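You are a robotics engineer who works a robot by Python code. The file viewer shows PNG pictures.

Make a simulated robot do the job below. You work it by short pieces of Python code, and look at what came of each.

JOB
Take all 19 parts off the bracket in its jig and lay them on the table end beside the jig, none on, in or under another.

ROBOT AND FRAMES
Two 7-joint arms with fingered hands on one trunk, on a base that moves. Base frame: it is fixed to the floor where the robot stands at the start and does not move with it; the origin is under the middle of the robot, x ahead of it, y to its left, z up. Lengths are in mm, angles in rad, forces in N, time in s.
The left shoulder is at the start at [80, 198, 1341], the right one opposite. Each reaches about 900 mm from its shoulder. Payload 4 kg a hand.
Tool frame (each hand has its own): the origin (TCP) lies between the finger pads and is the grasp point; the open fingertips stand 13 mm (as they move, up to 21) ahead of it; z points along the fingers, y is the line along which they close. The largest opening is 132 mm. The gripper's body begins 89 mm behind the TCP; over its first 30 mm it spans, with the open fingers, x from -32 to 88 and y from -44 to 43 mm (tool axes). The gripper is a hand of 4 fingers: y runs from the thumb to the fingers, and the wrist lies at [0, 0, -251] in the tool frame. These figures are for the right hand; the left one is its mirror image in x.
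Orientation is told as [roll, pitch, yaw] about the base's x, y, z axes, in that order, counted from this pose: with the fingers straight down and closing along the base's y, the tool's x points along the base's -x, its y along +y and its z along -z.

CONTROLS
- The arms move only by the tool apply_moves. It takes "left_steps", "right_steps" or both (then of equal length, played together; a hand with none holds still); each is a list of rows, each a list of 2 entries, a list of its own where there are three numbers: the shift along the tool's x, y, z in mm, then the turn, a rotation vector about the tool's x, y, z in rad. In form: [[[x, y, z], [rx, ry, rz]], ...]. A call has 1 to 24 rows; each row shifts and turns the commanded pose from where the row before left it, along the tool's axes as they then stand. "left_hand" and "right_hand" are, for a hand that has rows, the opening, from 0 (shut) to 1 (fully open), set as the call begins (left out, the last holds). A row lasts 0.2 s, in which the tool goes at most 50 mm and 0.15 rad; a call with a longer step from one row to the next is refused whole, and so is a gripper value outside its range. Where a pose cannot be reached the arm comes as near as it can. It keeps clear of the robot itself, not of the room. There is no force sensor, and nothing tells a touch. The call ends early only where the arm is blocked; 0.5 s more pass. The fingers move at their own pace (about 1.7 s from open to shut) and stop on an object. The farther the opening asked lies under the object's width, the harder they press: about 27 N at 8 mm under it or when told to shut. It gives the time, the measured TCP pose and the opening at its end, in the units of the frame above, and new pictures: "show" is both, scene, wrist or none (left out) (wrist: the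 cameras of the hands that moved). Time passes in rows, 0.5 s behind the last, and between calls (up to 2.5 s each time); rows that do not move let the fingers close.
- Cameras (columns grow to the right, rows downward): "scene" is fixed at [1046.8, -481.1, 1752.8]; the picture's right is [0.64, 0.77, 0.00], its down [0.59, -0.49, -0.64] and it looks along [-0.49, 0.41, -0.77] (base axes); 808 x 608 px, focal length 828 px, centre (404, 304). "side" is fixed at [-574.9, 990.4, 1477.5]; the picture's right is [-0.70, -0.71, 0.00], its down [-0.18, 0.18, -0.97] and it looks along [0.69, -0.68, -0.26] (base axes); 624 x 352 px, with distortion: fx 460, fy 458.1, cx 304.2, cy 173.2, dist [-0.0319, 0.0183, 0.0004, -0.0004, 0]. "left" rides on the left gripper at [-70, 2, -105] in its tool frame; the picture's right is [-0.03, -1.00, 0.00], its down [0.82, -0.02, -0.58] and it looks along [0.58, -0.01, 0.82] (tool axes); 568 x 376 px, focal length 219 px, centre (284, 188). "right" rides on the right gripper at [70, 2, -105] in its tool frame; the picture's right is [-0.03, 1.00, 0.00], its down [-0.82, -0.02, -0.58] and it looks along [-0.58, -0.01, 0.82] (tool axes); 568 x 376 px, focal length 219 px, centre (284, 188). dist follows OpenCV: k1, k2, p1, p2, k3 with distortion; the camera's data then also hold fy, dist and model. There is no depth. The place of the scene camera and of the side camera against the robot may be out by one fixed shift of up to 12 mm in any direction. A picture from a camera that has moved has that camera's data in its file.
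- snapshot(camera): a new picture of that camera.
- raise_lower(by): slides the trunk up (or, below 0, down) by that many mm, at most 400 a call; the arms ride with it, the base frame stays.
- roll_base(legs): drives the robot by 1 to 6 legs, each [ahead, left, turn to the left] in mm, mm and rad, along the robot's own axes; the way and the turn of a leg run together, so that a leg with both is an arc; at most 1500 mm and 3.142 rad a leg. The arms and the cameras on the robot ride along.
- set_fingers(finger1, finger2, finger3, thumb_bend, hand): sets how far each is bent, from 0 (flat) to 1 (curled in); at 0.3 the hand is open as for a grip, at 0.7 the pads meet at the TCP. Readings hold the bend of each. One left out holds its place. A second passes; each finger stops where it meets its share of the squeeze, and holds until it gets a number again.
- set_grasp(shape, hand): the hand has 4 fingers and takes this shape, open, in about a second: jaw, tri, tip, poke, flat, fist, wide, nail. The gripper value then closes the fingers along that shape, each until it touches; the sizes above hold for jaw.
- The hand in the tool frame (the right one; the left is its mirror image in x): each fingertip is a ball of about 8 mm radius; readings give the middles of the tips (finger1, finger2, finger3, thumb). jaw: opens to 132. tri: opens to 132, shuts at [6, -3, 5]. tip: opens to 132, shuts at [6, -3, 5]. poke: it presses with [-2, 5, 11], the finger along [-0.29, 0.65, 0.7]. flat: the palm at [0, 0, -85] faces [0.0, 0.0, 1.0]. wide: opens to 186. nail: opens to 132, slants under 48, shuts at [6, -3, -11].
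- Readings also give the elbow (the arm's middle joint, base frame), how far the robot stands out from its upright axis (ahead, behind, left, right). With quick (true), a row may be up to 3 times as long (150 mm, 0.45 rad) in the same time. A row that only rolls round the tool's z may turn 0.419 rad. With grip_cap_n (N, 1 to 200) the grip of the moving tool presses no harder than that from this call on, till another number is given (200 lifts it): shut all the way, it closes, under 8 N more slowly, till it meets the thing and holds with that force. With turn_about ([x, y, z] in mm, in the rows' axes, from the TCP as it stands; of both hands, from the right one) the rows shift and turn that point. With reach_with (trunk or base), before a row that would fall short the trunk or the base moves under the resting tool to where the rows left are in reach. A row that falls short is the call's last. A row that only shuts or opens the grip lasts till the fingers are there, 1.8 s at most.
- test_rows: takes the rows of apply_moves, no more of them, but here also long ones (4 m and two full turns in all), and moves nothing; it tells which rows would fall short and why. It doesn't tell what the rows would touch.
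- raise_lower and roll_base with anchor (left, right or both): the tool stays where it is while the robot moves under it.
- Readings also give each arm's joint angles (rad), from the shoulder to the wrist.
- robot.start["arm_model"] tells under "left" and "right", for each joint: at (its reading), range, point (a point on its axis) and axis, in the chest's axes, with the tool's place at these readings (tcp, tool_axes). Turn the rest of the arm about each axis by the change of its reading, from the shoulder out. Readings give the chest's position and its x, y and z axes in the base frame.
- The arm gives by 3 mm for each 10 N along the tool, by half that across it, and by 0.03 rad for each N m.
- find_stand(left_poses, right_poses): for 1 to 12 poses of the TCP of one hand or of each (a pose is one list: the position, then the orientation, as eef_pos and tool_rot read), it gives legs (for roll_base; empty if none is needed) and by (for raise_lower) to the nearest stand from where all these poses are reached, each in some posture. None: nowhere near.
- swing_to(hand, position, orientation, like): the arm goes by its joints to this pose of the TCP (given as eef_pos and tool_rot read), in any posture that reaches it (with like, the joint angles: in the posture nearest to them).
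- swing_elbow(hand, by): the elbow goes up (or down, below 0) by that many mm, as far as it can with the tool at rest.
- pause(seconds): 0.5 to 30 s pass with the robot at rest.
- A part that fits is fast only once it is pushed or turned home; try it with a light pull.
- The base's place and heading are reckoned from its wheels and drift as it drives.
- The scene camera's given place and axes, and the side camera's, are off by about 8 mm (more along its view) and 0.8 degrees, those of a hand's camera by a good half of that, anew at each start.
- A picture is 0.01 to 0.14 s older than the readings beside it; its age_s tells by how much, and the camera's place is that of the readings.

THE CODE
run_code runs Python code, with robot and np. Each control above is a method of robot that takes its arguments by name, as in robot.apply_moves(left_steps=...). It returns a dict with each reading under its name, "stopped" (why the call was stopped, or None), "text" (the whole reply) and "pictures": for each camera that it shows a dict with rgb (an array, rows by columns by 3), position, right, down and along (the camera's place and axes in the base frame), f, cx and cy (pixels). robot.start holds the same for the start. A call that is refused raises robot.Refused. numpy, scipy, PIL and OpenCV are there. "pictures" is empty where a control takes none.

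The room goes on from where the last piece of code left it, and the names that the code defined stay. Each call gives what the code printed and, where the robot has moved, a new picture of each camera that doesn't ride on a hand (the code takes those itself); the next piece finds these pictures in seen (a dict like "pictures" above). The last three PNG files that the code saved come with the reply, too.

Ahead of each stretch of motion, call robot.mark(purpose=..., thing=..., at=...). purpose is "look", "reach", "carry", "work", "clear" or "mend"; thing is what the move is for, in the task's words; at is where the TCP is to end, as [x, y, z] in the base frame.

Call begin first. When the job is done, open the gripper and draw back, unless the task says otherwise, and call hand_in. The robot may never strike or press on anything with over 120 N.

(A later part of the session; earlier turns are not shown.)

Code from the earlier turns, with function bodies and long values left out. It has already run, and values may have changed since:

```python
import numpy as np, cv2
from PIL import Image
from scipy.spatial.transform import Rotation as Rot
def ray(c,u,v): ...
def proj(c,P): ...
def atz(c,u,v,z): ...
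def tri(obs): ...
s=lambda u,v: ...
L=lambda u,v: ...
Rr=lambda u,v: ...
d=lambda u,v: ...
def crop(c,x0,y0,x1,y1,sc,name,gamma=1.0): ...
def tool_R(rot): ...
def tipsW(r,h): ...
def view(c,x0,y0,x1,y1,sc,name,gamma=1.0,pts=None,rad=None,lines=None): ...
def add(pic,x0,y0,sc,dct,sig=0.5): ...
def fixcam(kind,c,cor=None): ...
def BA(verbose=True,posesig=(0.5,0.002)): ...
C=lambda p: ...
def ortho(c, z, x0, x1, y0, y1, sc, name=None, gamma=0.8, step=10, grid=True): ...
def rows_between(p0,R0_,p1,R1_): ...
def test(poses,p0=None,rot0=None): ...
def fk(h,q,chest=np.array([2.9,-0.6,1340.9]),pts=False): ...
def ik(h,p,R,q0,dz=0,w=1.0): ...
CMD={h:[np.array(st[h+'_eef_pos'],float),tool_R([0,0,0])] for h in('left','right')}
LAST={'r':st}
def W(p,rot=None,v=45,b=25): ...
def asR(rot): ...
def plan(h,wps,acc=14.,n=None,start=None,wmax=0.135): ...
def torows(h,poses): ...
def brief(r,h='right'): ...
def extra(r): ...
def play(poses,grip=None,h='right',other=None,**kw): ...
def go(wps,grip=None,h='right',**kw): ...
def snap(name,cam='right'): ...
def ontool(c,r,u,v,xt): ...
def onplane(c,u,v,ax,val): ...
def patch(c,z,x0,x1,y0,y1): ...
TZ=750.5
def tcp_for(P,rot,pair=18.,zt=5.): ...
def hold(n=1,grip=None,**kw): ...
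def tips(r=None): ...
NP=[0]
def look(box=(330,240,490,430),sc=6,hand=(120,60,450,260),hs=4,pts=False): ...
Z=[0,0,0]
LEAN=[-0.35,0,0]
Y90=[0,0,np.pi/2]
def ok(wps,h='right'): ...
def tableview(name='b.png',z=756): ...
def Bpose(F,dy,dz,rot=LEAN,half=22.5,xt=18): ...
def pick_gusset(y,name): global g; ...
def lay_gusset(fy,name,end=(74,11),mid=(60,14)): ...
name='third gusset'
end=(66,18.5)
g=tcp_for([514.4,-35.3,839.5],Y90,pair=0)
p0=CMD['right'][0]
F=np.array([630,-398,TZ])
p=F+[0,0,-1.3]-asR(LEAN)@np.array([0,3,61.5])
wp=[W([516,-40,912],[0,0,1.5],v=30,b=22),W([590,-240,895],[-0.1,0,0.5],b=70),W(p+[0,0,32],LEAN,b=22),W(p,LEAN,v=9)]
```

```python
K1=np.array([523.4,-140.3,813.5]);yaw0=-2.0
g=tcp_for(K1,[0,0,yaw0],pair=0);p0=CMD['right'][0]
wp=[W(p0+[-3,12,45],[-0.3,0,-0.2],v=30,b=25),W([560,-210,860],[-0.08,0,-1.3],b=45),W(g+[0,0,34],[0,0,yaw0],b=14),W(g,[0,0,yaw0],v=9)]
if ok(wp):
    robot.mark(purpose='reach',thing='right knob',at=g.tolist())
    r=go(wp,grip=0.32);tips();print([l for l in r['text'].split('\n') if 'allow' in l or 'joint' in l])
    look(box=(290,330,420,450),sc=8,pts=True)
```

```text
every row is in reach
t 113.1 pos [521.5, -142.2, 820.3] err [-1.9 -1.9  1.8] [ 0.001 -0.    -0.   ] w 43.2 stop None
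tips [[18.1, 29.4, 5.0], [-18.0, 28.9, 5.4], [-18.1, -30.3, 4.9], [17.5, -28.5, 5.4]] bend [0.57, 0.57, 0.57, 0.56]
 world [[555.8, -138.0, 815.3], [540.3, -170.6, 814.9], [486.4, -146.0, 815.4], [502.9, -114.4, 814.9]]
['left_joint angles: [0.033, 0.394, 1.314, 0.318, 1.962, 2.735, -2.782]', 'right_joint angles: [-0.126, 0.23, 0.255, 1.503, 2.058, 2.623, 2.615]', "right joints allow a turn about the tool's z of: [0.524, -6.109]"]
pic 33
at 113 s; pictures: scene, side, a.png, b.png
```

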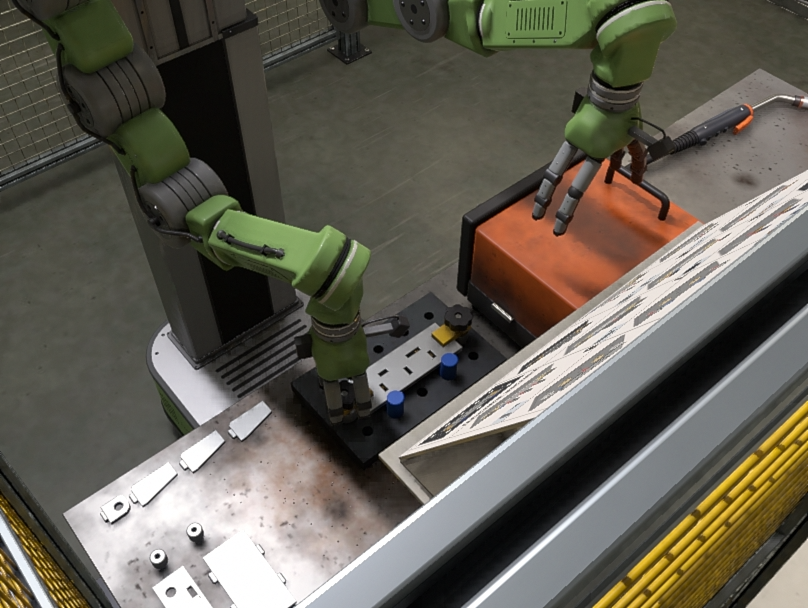

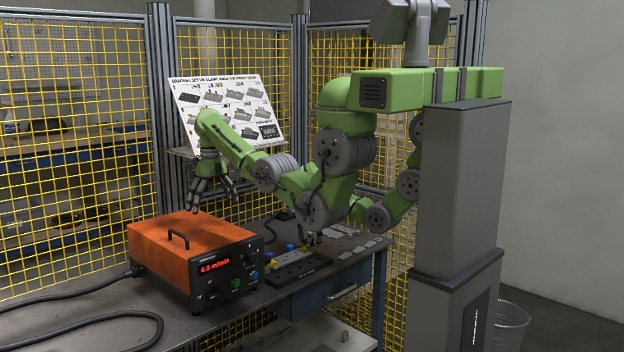

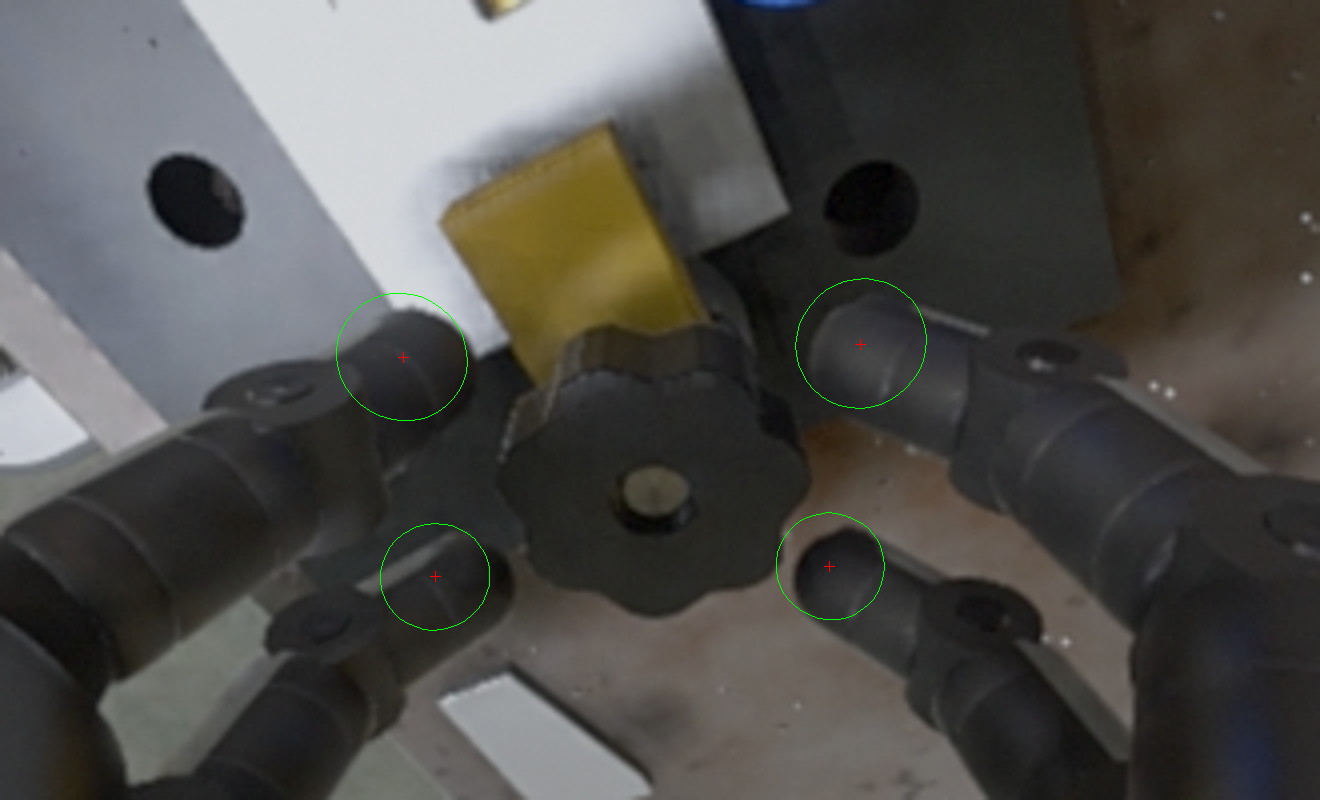

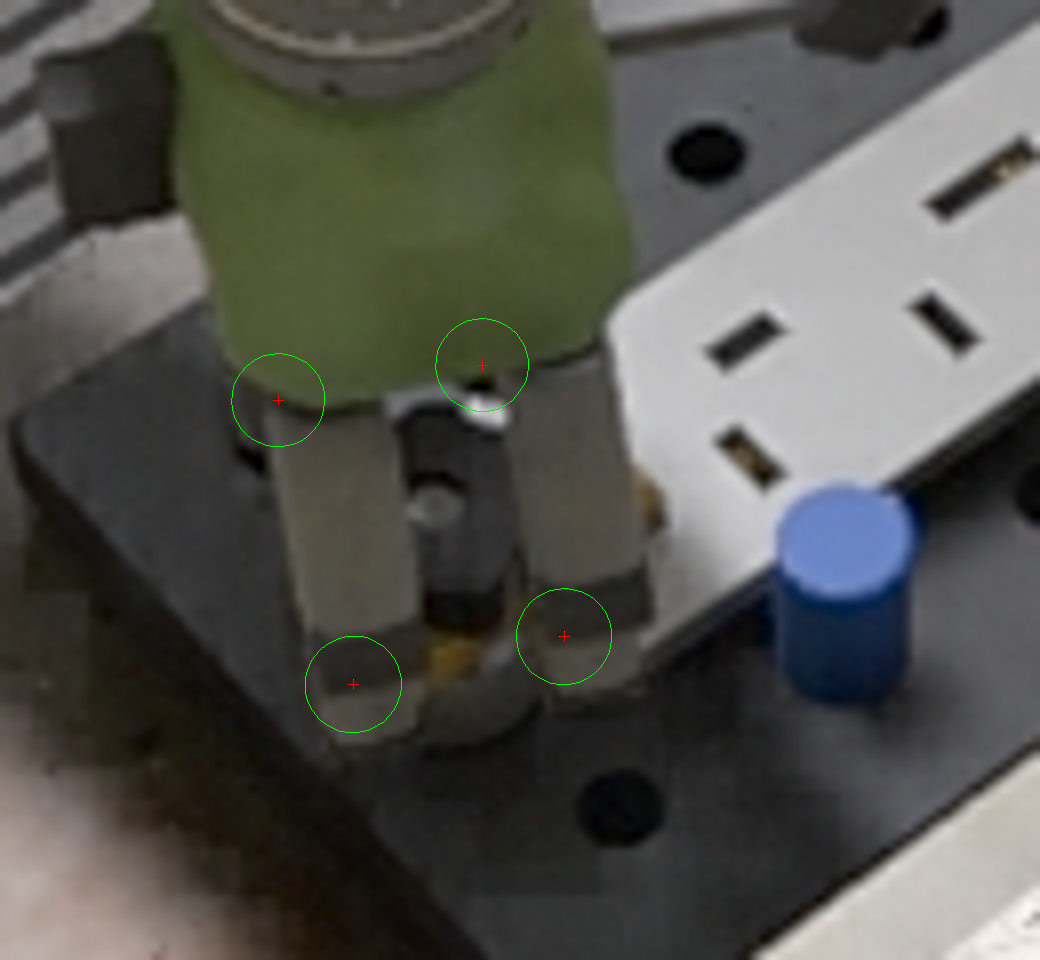

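```python
def turn(ang,dz=0.,step=0.35,grip=None,centre=None):
    # about the vertical through the TCP (or centre); ang>0 is anticlockwise from above
    n=int(np.ceil(abs(ang)/step))+1
    w=np.ones(n);w[0]=w[-1]=0.5 if n>2 else 1;cs_=np.cumsum(w)/w.sum()
    p0,R0_=CMD['right'];c=p0 if centre is None else np.array(centre,float);ps=[]
    for f in cs_:
        Q=Rot.from_rotvec([0,0,ang*f]).as_matrix();ps.append((c+Q@(p0-c)+[0,0,dz*f],Q@R0_))
    return play(ps,grip)
hold(2,grip=0);tips();look(box=None,hand=(210,110,360,240),hs=7);Image.open('a.png').save('c.png')
robot.mark(purpose='work',thing='right knob: unscrew it',at=g.tolist())
r=turn(1.6,step=0.28);tips();print(r['right_joint angles'])
look(box=(290,330,420,450),sc=8,hand=(210,110,360,240),hs=7)
```

```text
t 114.8 pos [523.5, -141.8, 819.4] err [ 0.1 -1.5  0.9] [-0.001  0.    -0.   ] w 19.1 stop None
tips [[18.5, 16.7, 4.3], [-17.8, 12.4, 3.5], [-17.9, -13.3, 3.8], [19.8, -15.0, 4.1]] bend [0.65, 0.68, 0.67, 0.64]
 world [[546.4, -131.9, 815.1], [527.4, -163.1, 815.9], [504.0, -152.5, 815.6], [518.1, -117.6, 815.3]]
pic 34
t 116.7 pos [524.7, -140.3, 818.8] err [1.3 0.  0.3] [ 0.006 -0.002 -0.001] w 19.0 stop None
tips [[18.6, 17.1, 3.8], [-18.4, 10.3, 4.1], [-18.4, -10.8, 4.0], [20.3, -15.4, 2.8]] bend [0.65, 0.69, 0.69, 0.64]
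 world [[514.3, -117.3, 815.1], [545.7, -138.0, 814.8], [537.4, -157.4, 814.7], [500.0, -146.5, 815.9]]
[-0.124, 0.127, 0.473, 1.349, 2.14, 2.529, 1.091]
pic 35
at 117 s; pictures: scene, side, c.png, a.png, b.png
```

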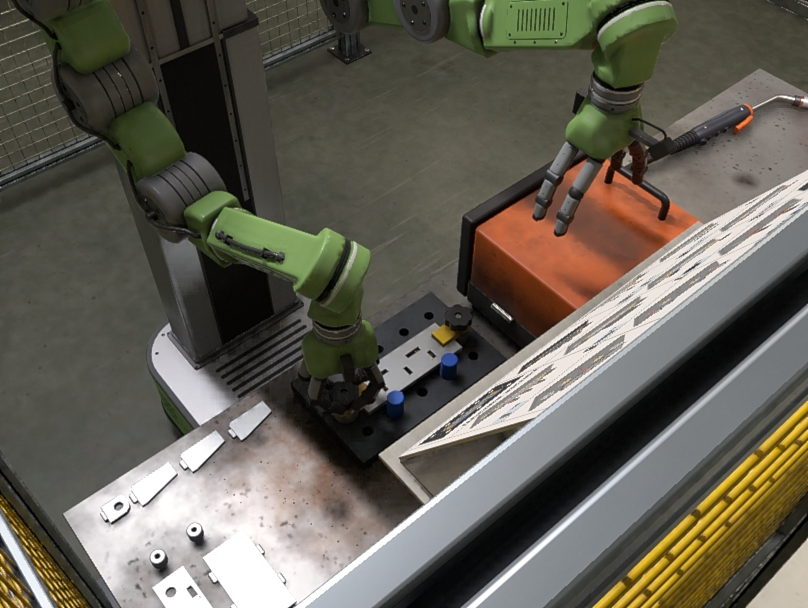

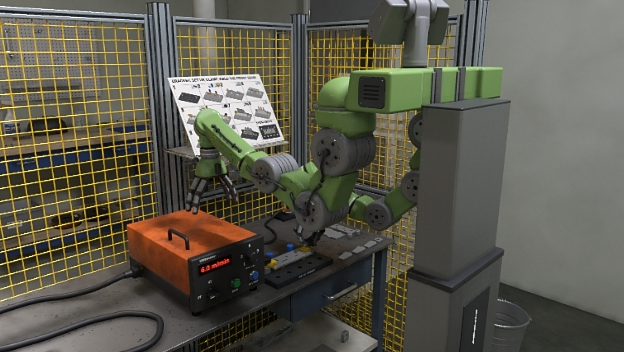

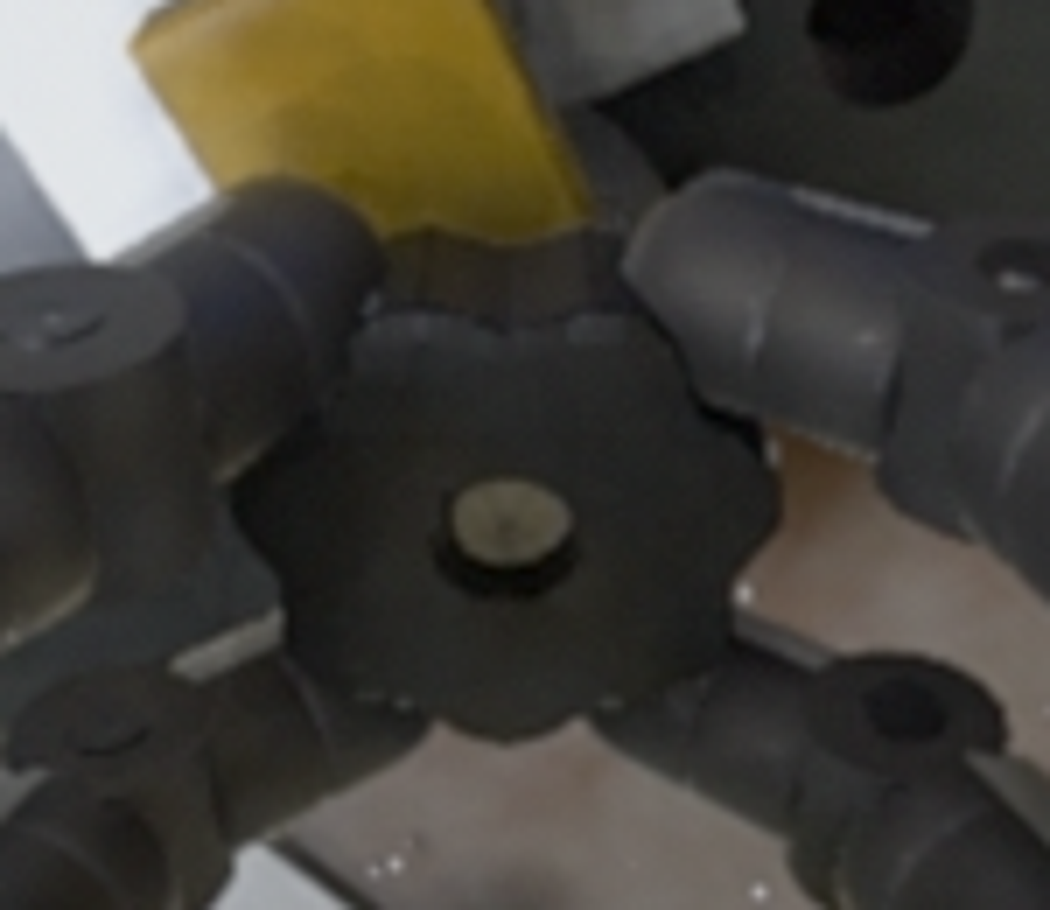

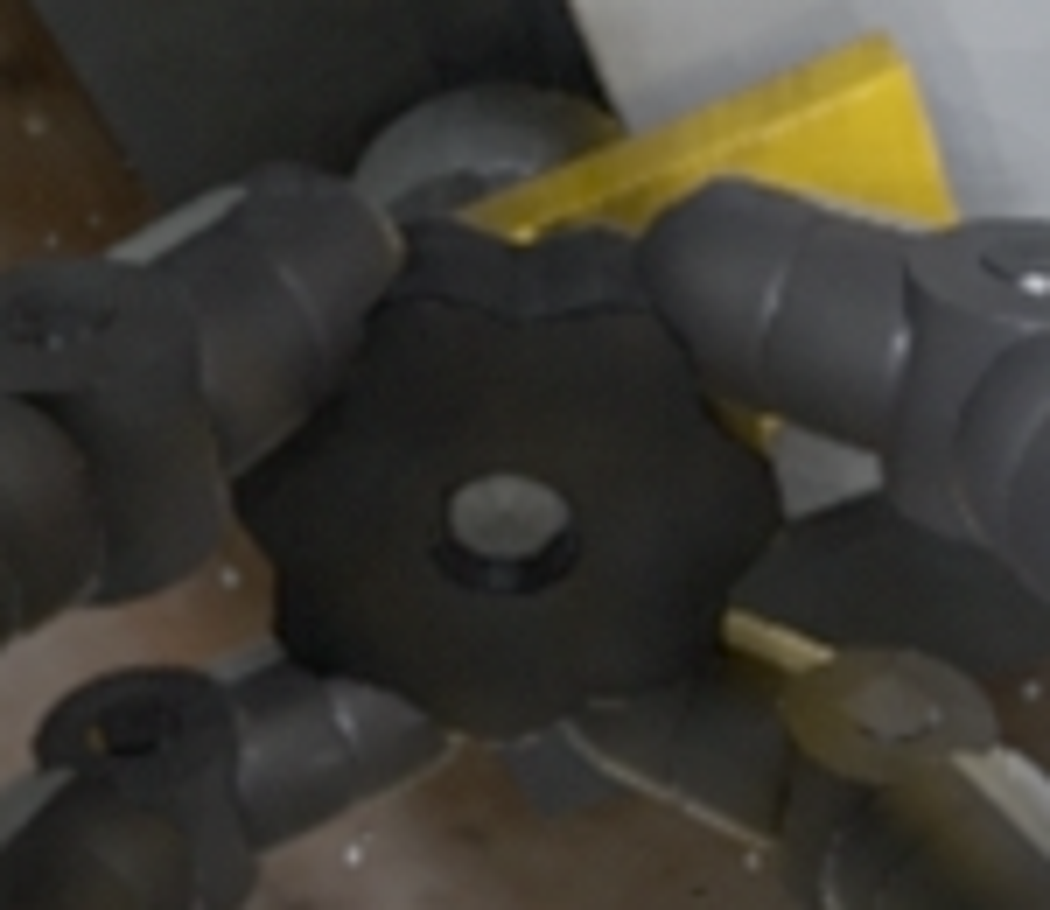

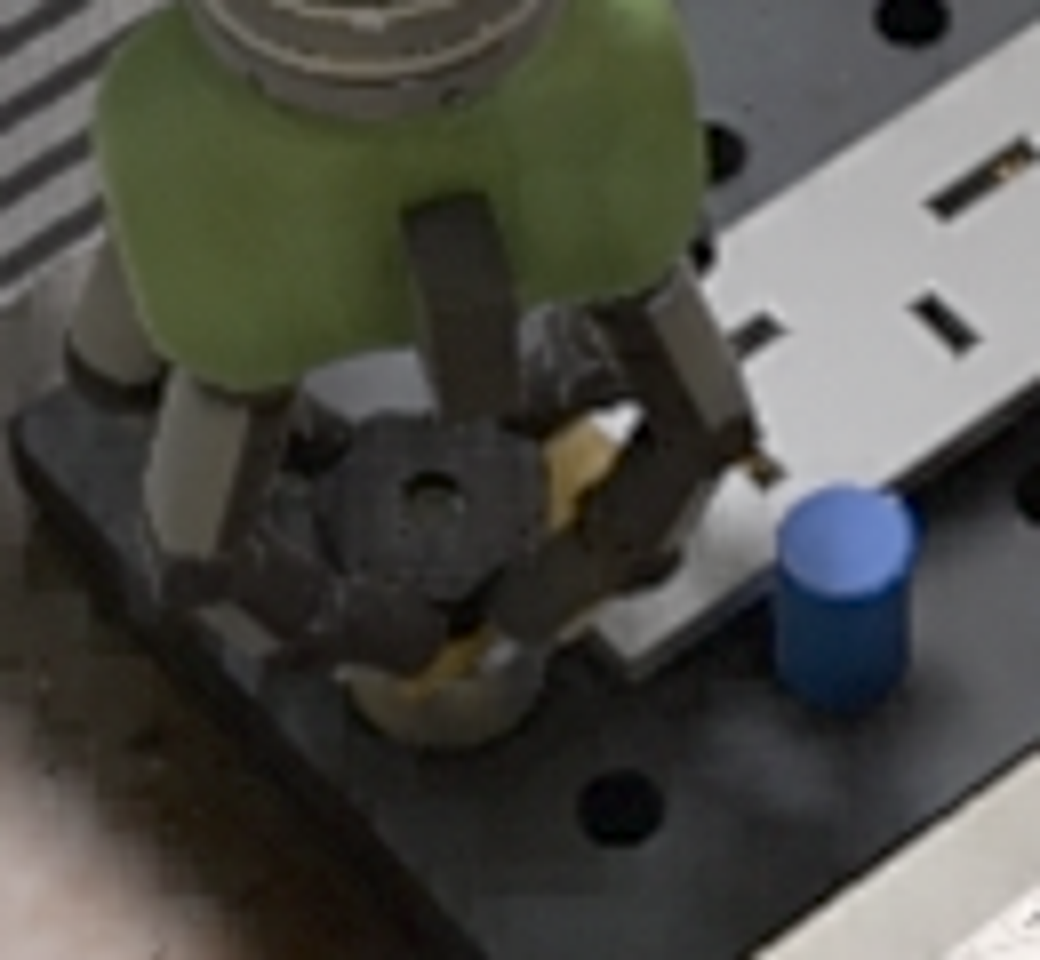

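```python
def knobpic():
    NP[0]+=1;c=snap('r%d'%NP[0]);LAST['cr']=c
    return view(c,255,160,310,210,9,None,0.55)
def montage(ims,name):
    w=sum(i.width for i in ims);m=Image.new('RGB',(w,max(i.height for i in ims)));x=0
    for i in ims: m.paste(i,(x,0));x+=i.width
    m.save(name)
KP=[view(C('r34'),255,160,310,210,9,None,0.55),view(C('r35'),255,160,310,210,9,None,0.55)]
r=turn(1.55,dz=3.5,step=0.32);tips();KP.append(knobpic())
montage(KP,'a.png')
```

```text
t 118.3 pos [522.9, -138.2, 819.4] err [-0.5  2.1 -2.6] [-0.002  0.003 -0.   ] w 18.1 stop None
tips [[18.1, 16.2, 3.4], [-18.8, 9.9, 3.5], [-18.0, -12.9, 2.8], [20.5, -15.9, 4.3]] bend [0.66, 0.69, 0.69, 0.64]
 world [[500.7, -148.1, 816.1], [521.5, -117.0, 815.9], [542.0, -127.0, 816.5], [529.0, -163.4, 815.1]]
at 118 s; pictures: scene, side, a.png
```

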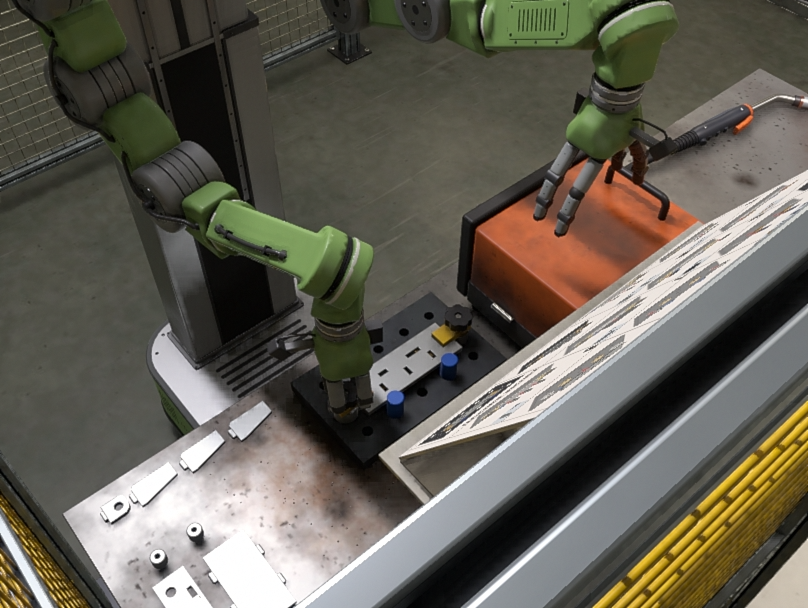

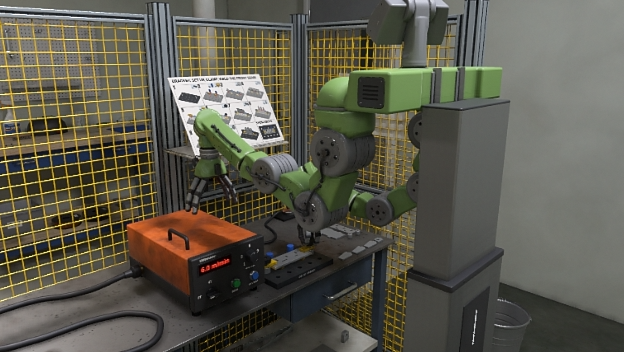

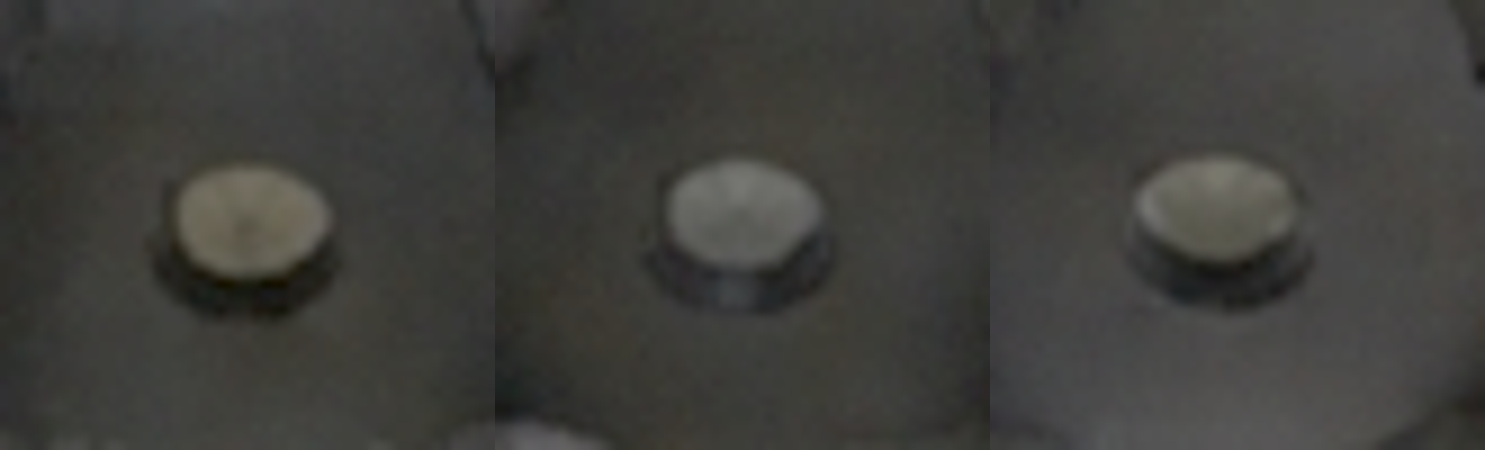

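```python
r=turn(2.35,dz=1.0,step=0.38);tips();KP.append(knobpic());print([l for l in r['text'].split('\n') if 'allow' in l or 'right_joint' in l])
montage(KP[1:],'c.png')
look(box=(290,330,420,450),sc=8,hand=(210,110,360,240),hs=7)
```

```text
t 120.3 pos [522.5, -142.1, 820.8] err [-0.9 -1.8 -2.2] [0.005 0.004 0.001] w 18.1 stop None
tips [[18.1, 16.2, 3.4], [-18.2, 10.3, 3.6], [-18.2, -10.9, 3.2], [20.5, -15.9, 4.3]] bend [0.65, 0.7, 0.69, 0.64]
 world [[545.1, -150.9, 817.3], [509.1, -158.1, 817.2], [501.6, -138.3, 817.7], [536.1, -120.0, 816.6]]
['right_joint angles: [-0.124, -0.124, 1.066, 0.852, 2.337, 2.248, -2.611]', "right joints allow a turn about the tool's z of: [5.934, -0.524]"]
pic 38
at 120 s; pictures: scene, side, c.png, a.png, b.png
```

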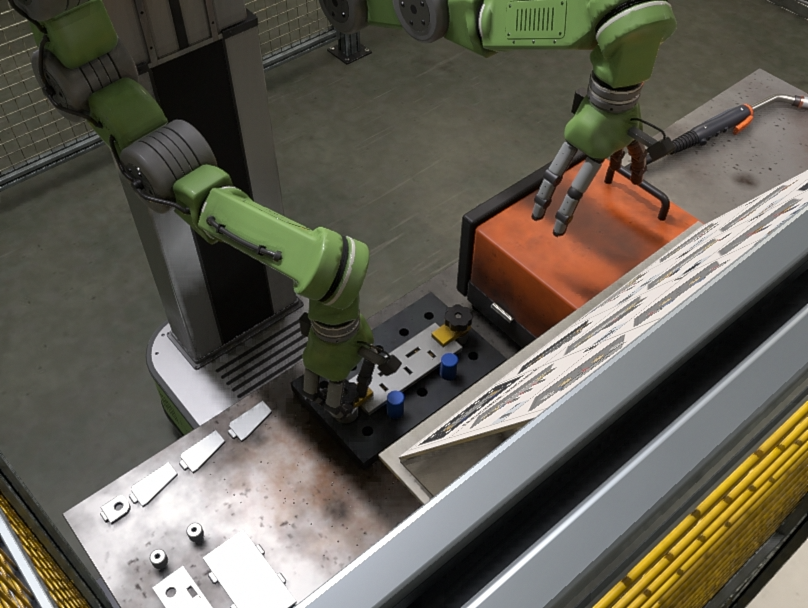

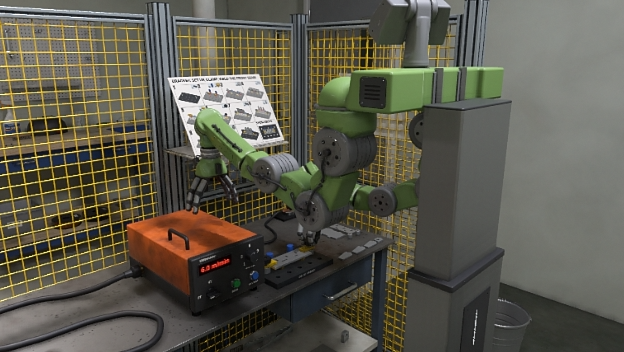

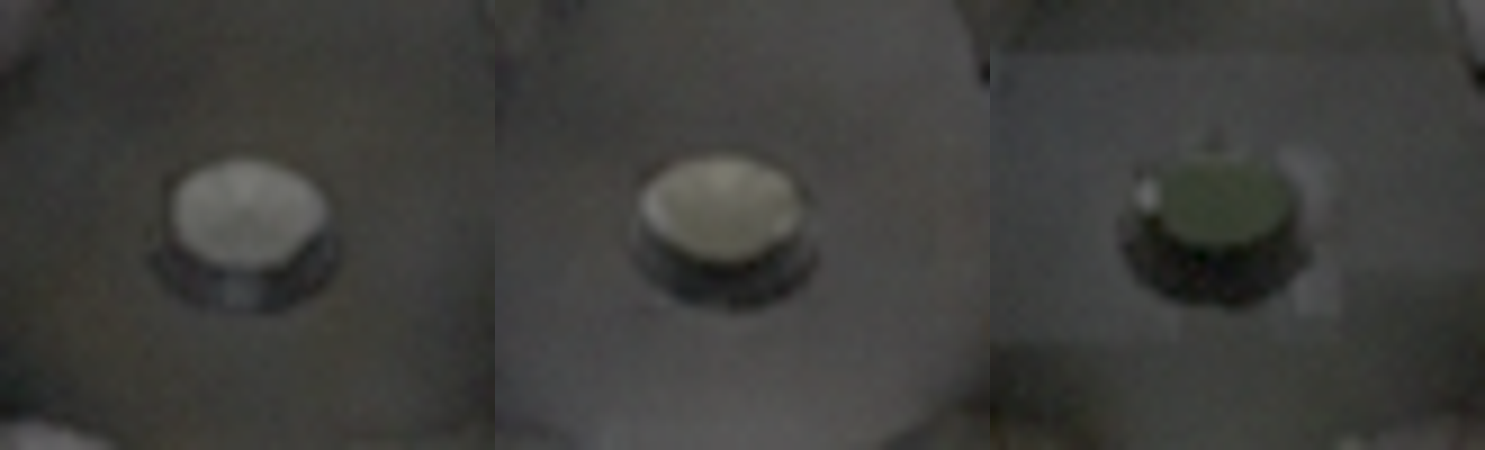

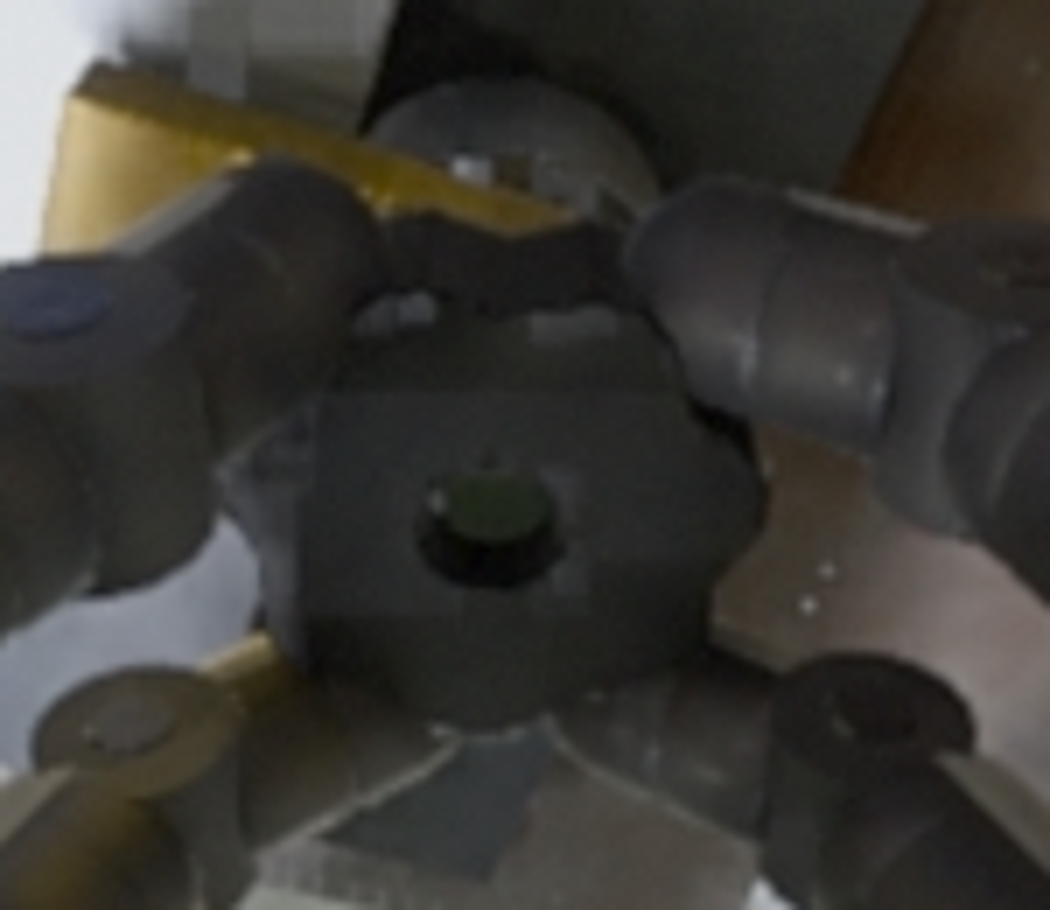

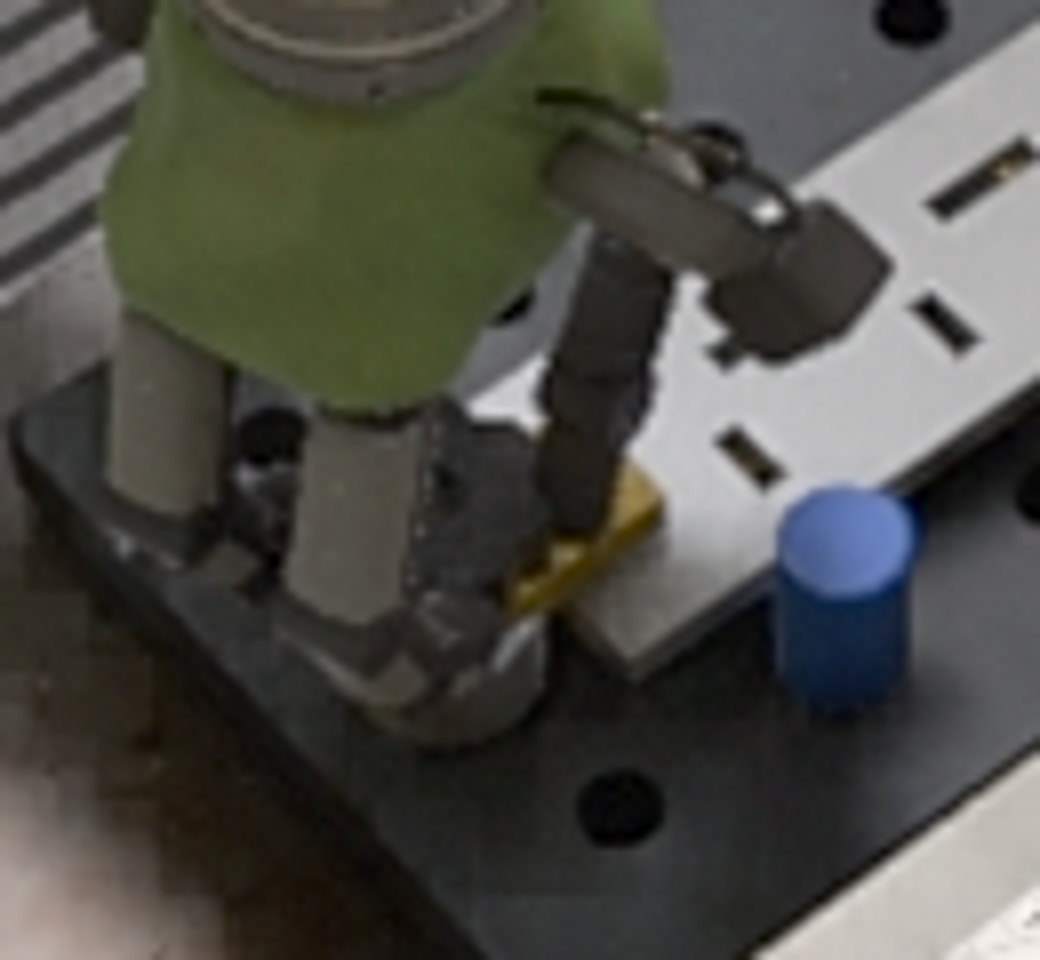

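```python
def turnposes(ang,dz=0.,step=0.4,centre=None,start=None):
    n=int(np.ceil(abs(ang)/step))+1
    w=np.ones(n);w[0]=w[-1]=0.5 if n>2 else 1;cs_=np.cumsum(w)/w.sum()
    p0,R0_=CMD['right'] if start is None else start;c=p0 if centre is None else np.array(centre,float);ps=[]
    for f in cs_:
        Q=Rot.from_rotvec([0,0,ang*f]).as_matrix();ps.append((c+Q@(p0-c)+[0,0,dz*f],Q@R0_))
    return ps
def stroke(back,fwd,dzb,dzf,op=0.31):
    play([tuple(CMD['right'])]+turnposes(-back,dzb),grip=op)
    r=play([tuple(CMD['right'])]*2+turnposes(fwd,dzf),grip=0);tips();KP.append(knobpic())
    print([l for l in r['text'].split('\n') if 'allow' in l or 'right_joint' in l])
stroke(5.6,5.7,-1.8,5.0)
montage(KP[-3:],'c.png')
look(box=(290,330,420,450),sc=8,hand=(210,110,360,240),hs=7)
```

```text
t 124.7 pos [520.9, -141.6, 821.9] err [-2.5 -1.3  0.7] [ 0.001  0.001 -0.002] w 40.2 stop None
t 129.4 pos [520.6, -140.5, 823.6] err [-2.8 -0.2 -2.6] [0.001 0.006 0.002] w 18.2 stop None
tips [[18.3, 16.7, 3.3], [-17.6, 13.6, 3.8], [-18.5, -11.1, 3.9], [20.2, -13.6, 4.3]] bend [0.65, 0.67, 0.69, 0.65]
 world [[544.4, -147.3, 820.1], [510.9, -160.5, 819.8], [499.1, -138.8, 819.8], [532.6, -119.3, 819.3]]
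['right_joint angles: [-0.129, -0.124, 1.07, 0.852, 2.325, 2.264, -2.719]', "right joints allow a turn about the tool's z of: [6.109, -0.349]"]
pic 40
at 129 s; pictures: scene, side, c.png, a.png, b.png
```

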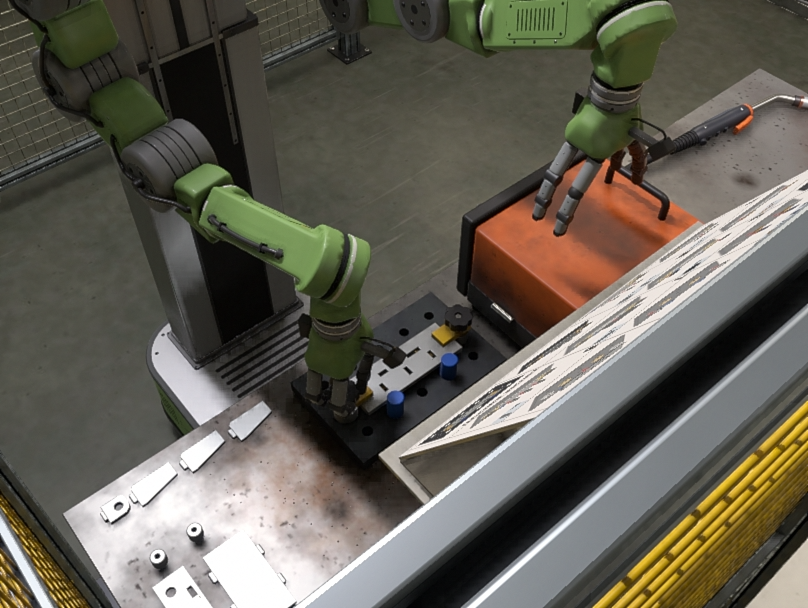

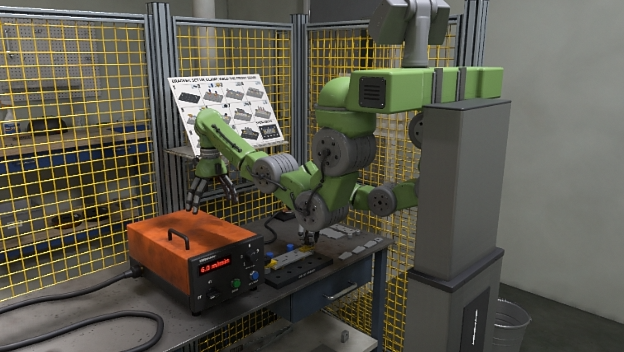

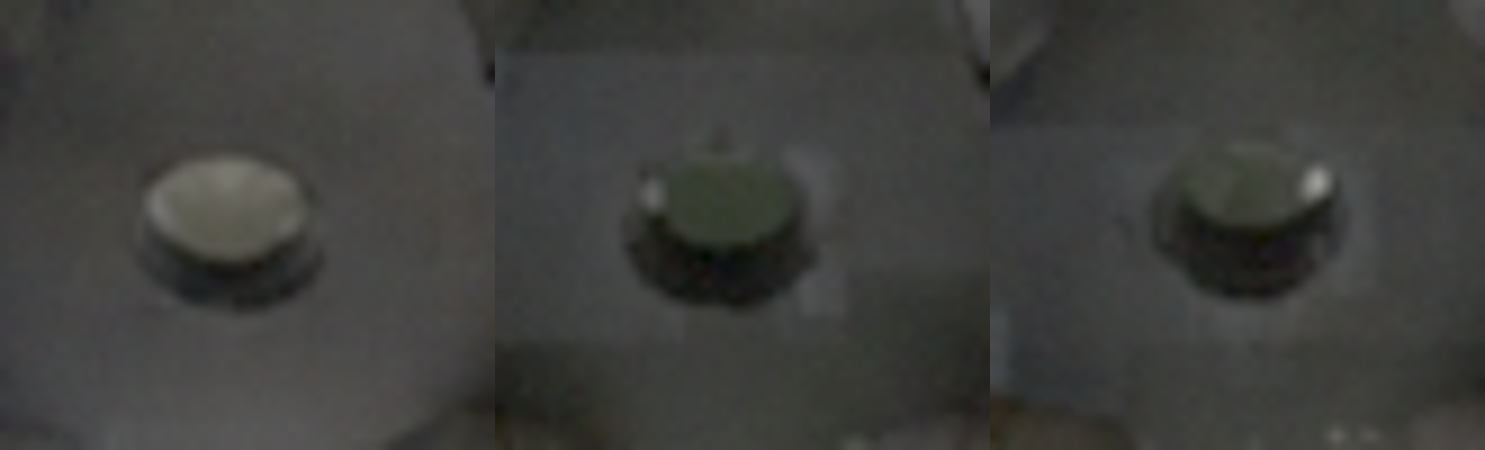

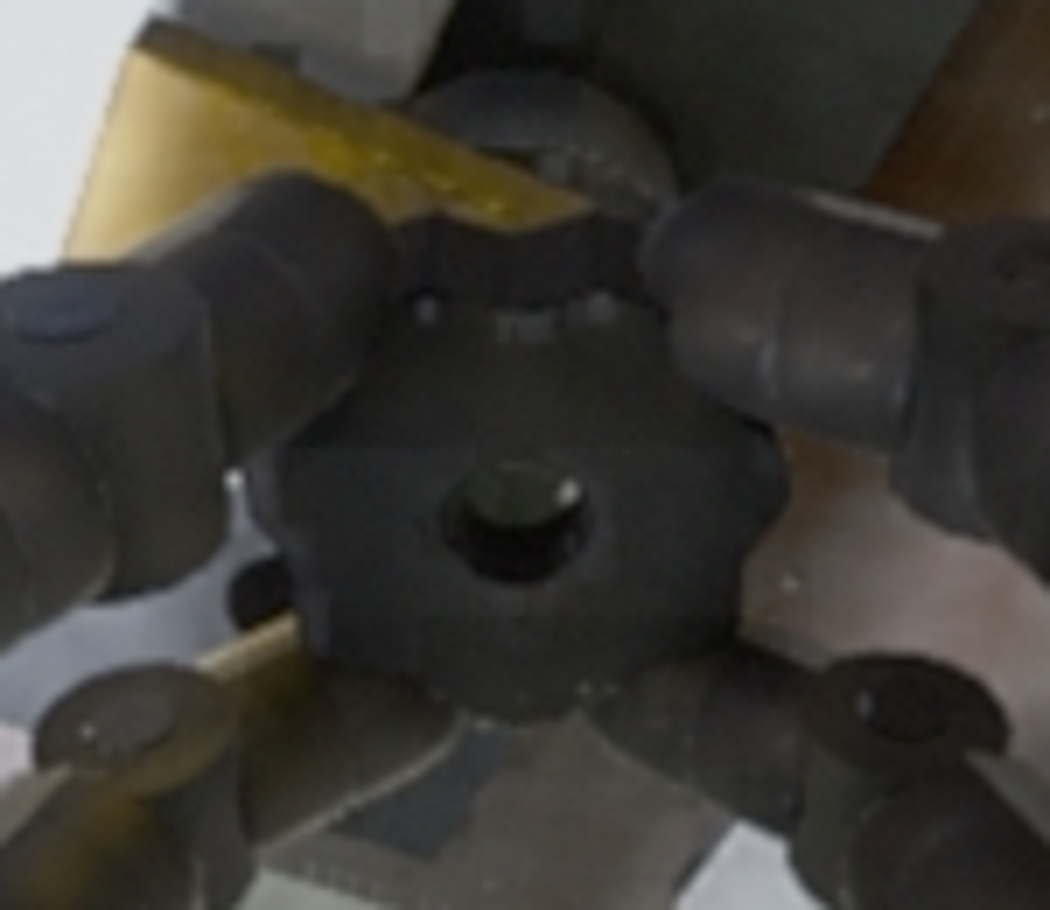

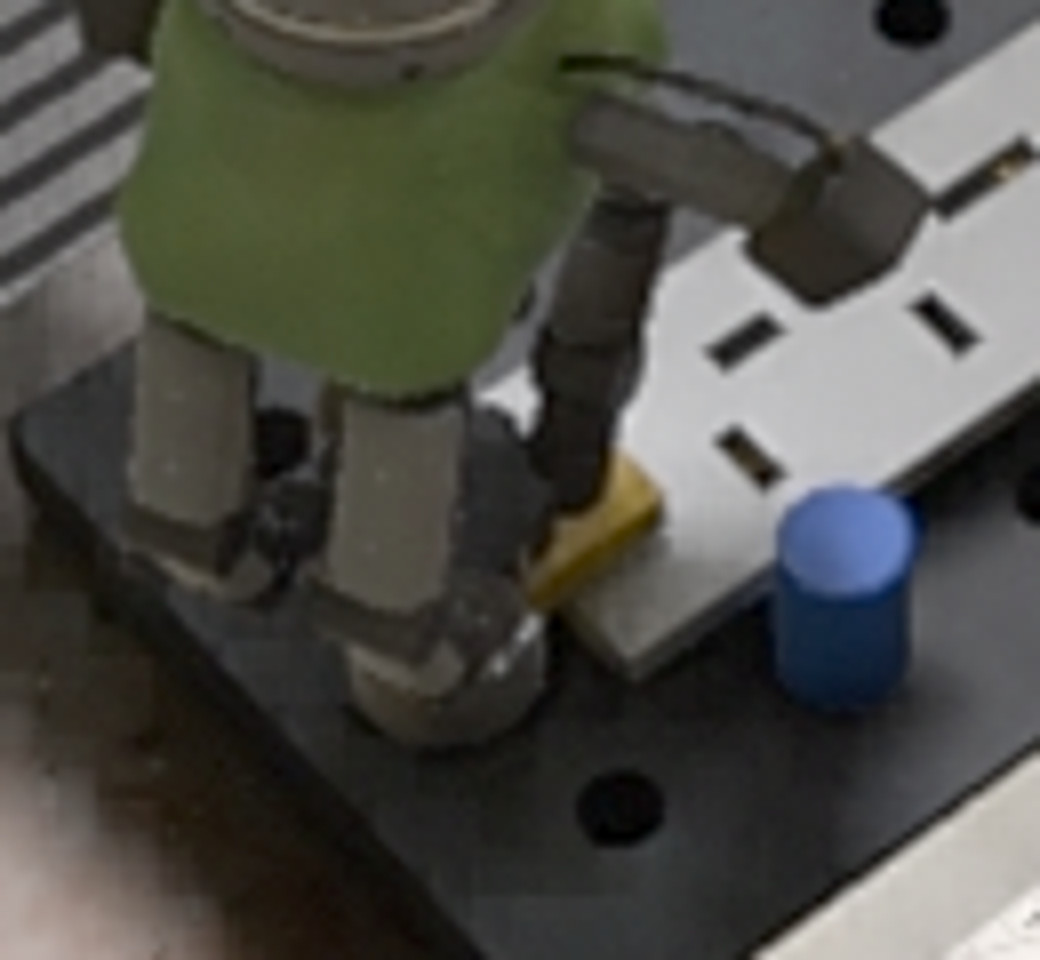

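```python
stroke(5.7,5.7,-3.8,5.0)
montage(KP[-3:],'c.png')
look(box=None,hand=(210,110,360,240),hs=7)
```

```text
t 134.1 pos [522.3, -141.1, 822.5] err [-1.1 -0.8  0.1] [ 0.003  0.001 -0.005] w 42.7 stop None
t 139.0 pos [520.6, -141.9, 822.5] err [-2.8 -1.6 -4.9] [0.003 0.001 0.001] w 19.1 stop None
tips [[17.7, 16.5, 3.9], [-17.9, 10.9, 2.8], [-17.5, -10.6, 4.4], [19.5, -14.6, 4.3]] bend [0.65, 0.69, 0.69, 0.64]
 world [[543.8, -148.8, 818.6], [509.4, -159.6, 819.7], [500.2, -140.2, 818.1], [531.6, -120.2, 818.2]]
['right_joint angles: [-0.126, -0.119, 1.049, 0.88, 2.321, 2.272, -2.726]', "right joints allow a turn about the tool's z of: [6.109, -0.349]"]
pic 42
at 139 s; pictures: scene, side, c.png, a.png
```

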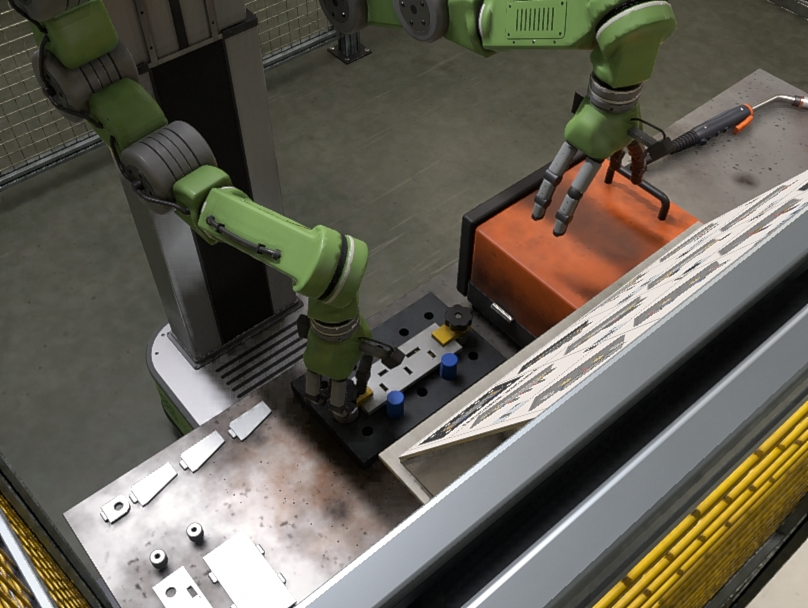

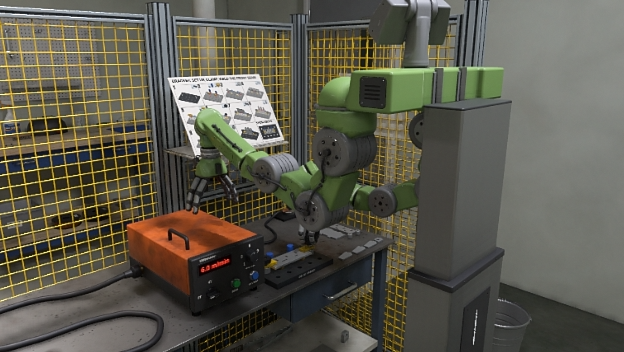

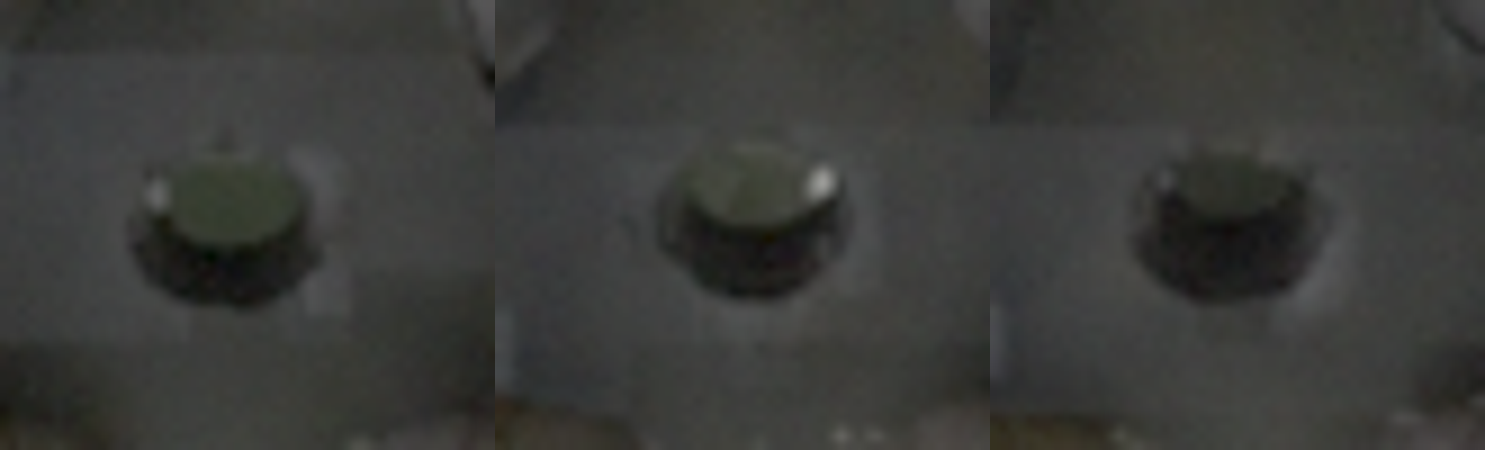

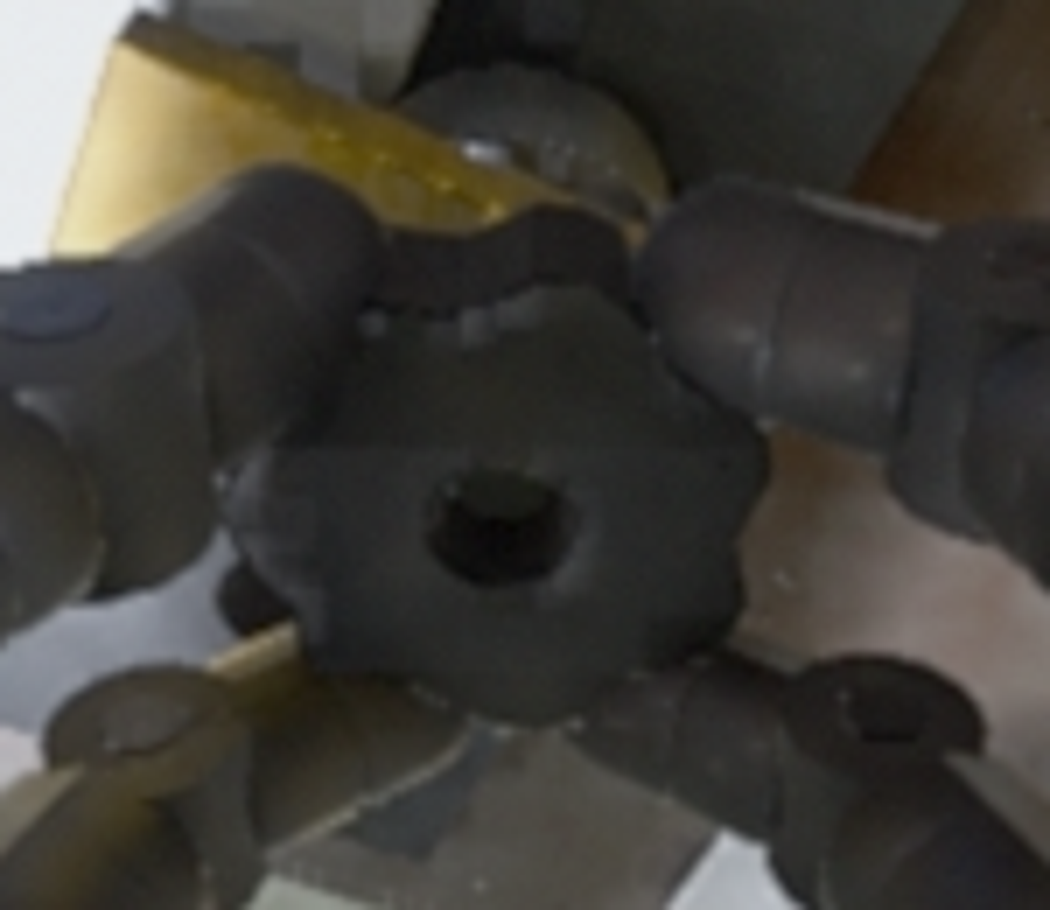

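```python
stroke(5.7,5.7,-4.5,4.8)
montage(KP[-3:],'c.png')
look(box=None,hand=(210,110,360,240),hs=7)
```

```text
t 143.7 pos [521.8, -141.3, 822.4] err [-1.6 -1.  -0.5] [-0.002  0.    -0.002] w 40.8 stop None
t 148.4 pos [521.6, -140.8, 827.0] err [-1.8 -0.5 -0.7] [0.002 0.002 0.002] w 17.4 stop None
tips [[18.5, 18.2, 4.7], [-18.5, 7.6, 1.4], [-18.1, -10.0, 2.1], [19.9, -14.9, 4.1]] bend [0.65, 0.71, 0.7, 0.65]
 world [[546.3, -148.9, 822.2], [508.4, -155.8, 825.6], [500.9, -139.9, 824.9], [532.8, -118.6, 822.9]]
['right_joint angles: [-0.126, -0.11, 1.047, 0.88, 2.313, 2.288, -2.738]', "right joints allow a turn about the tool's z of: [6.109, -0.349]"]
pic 44
at 148 s; pictures: scene, side, c.png, a.png
```

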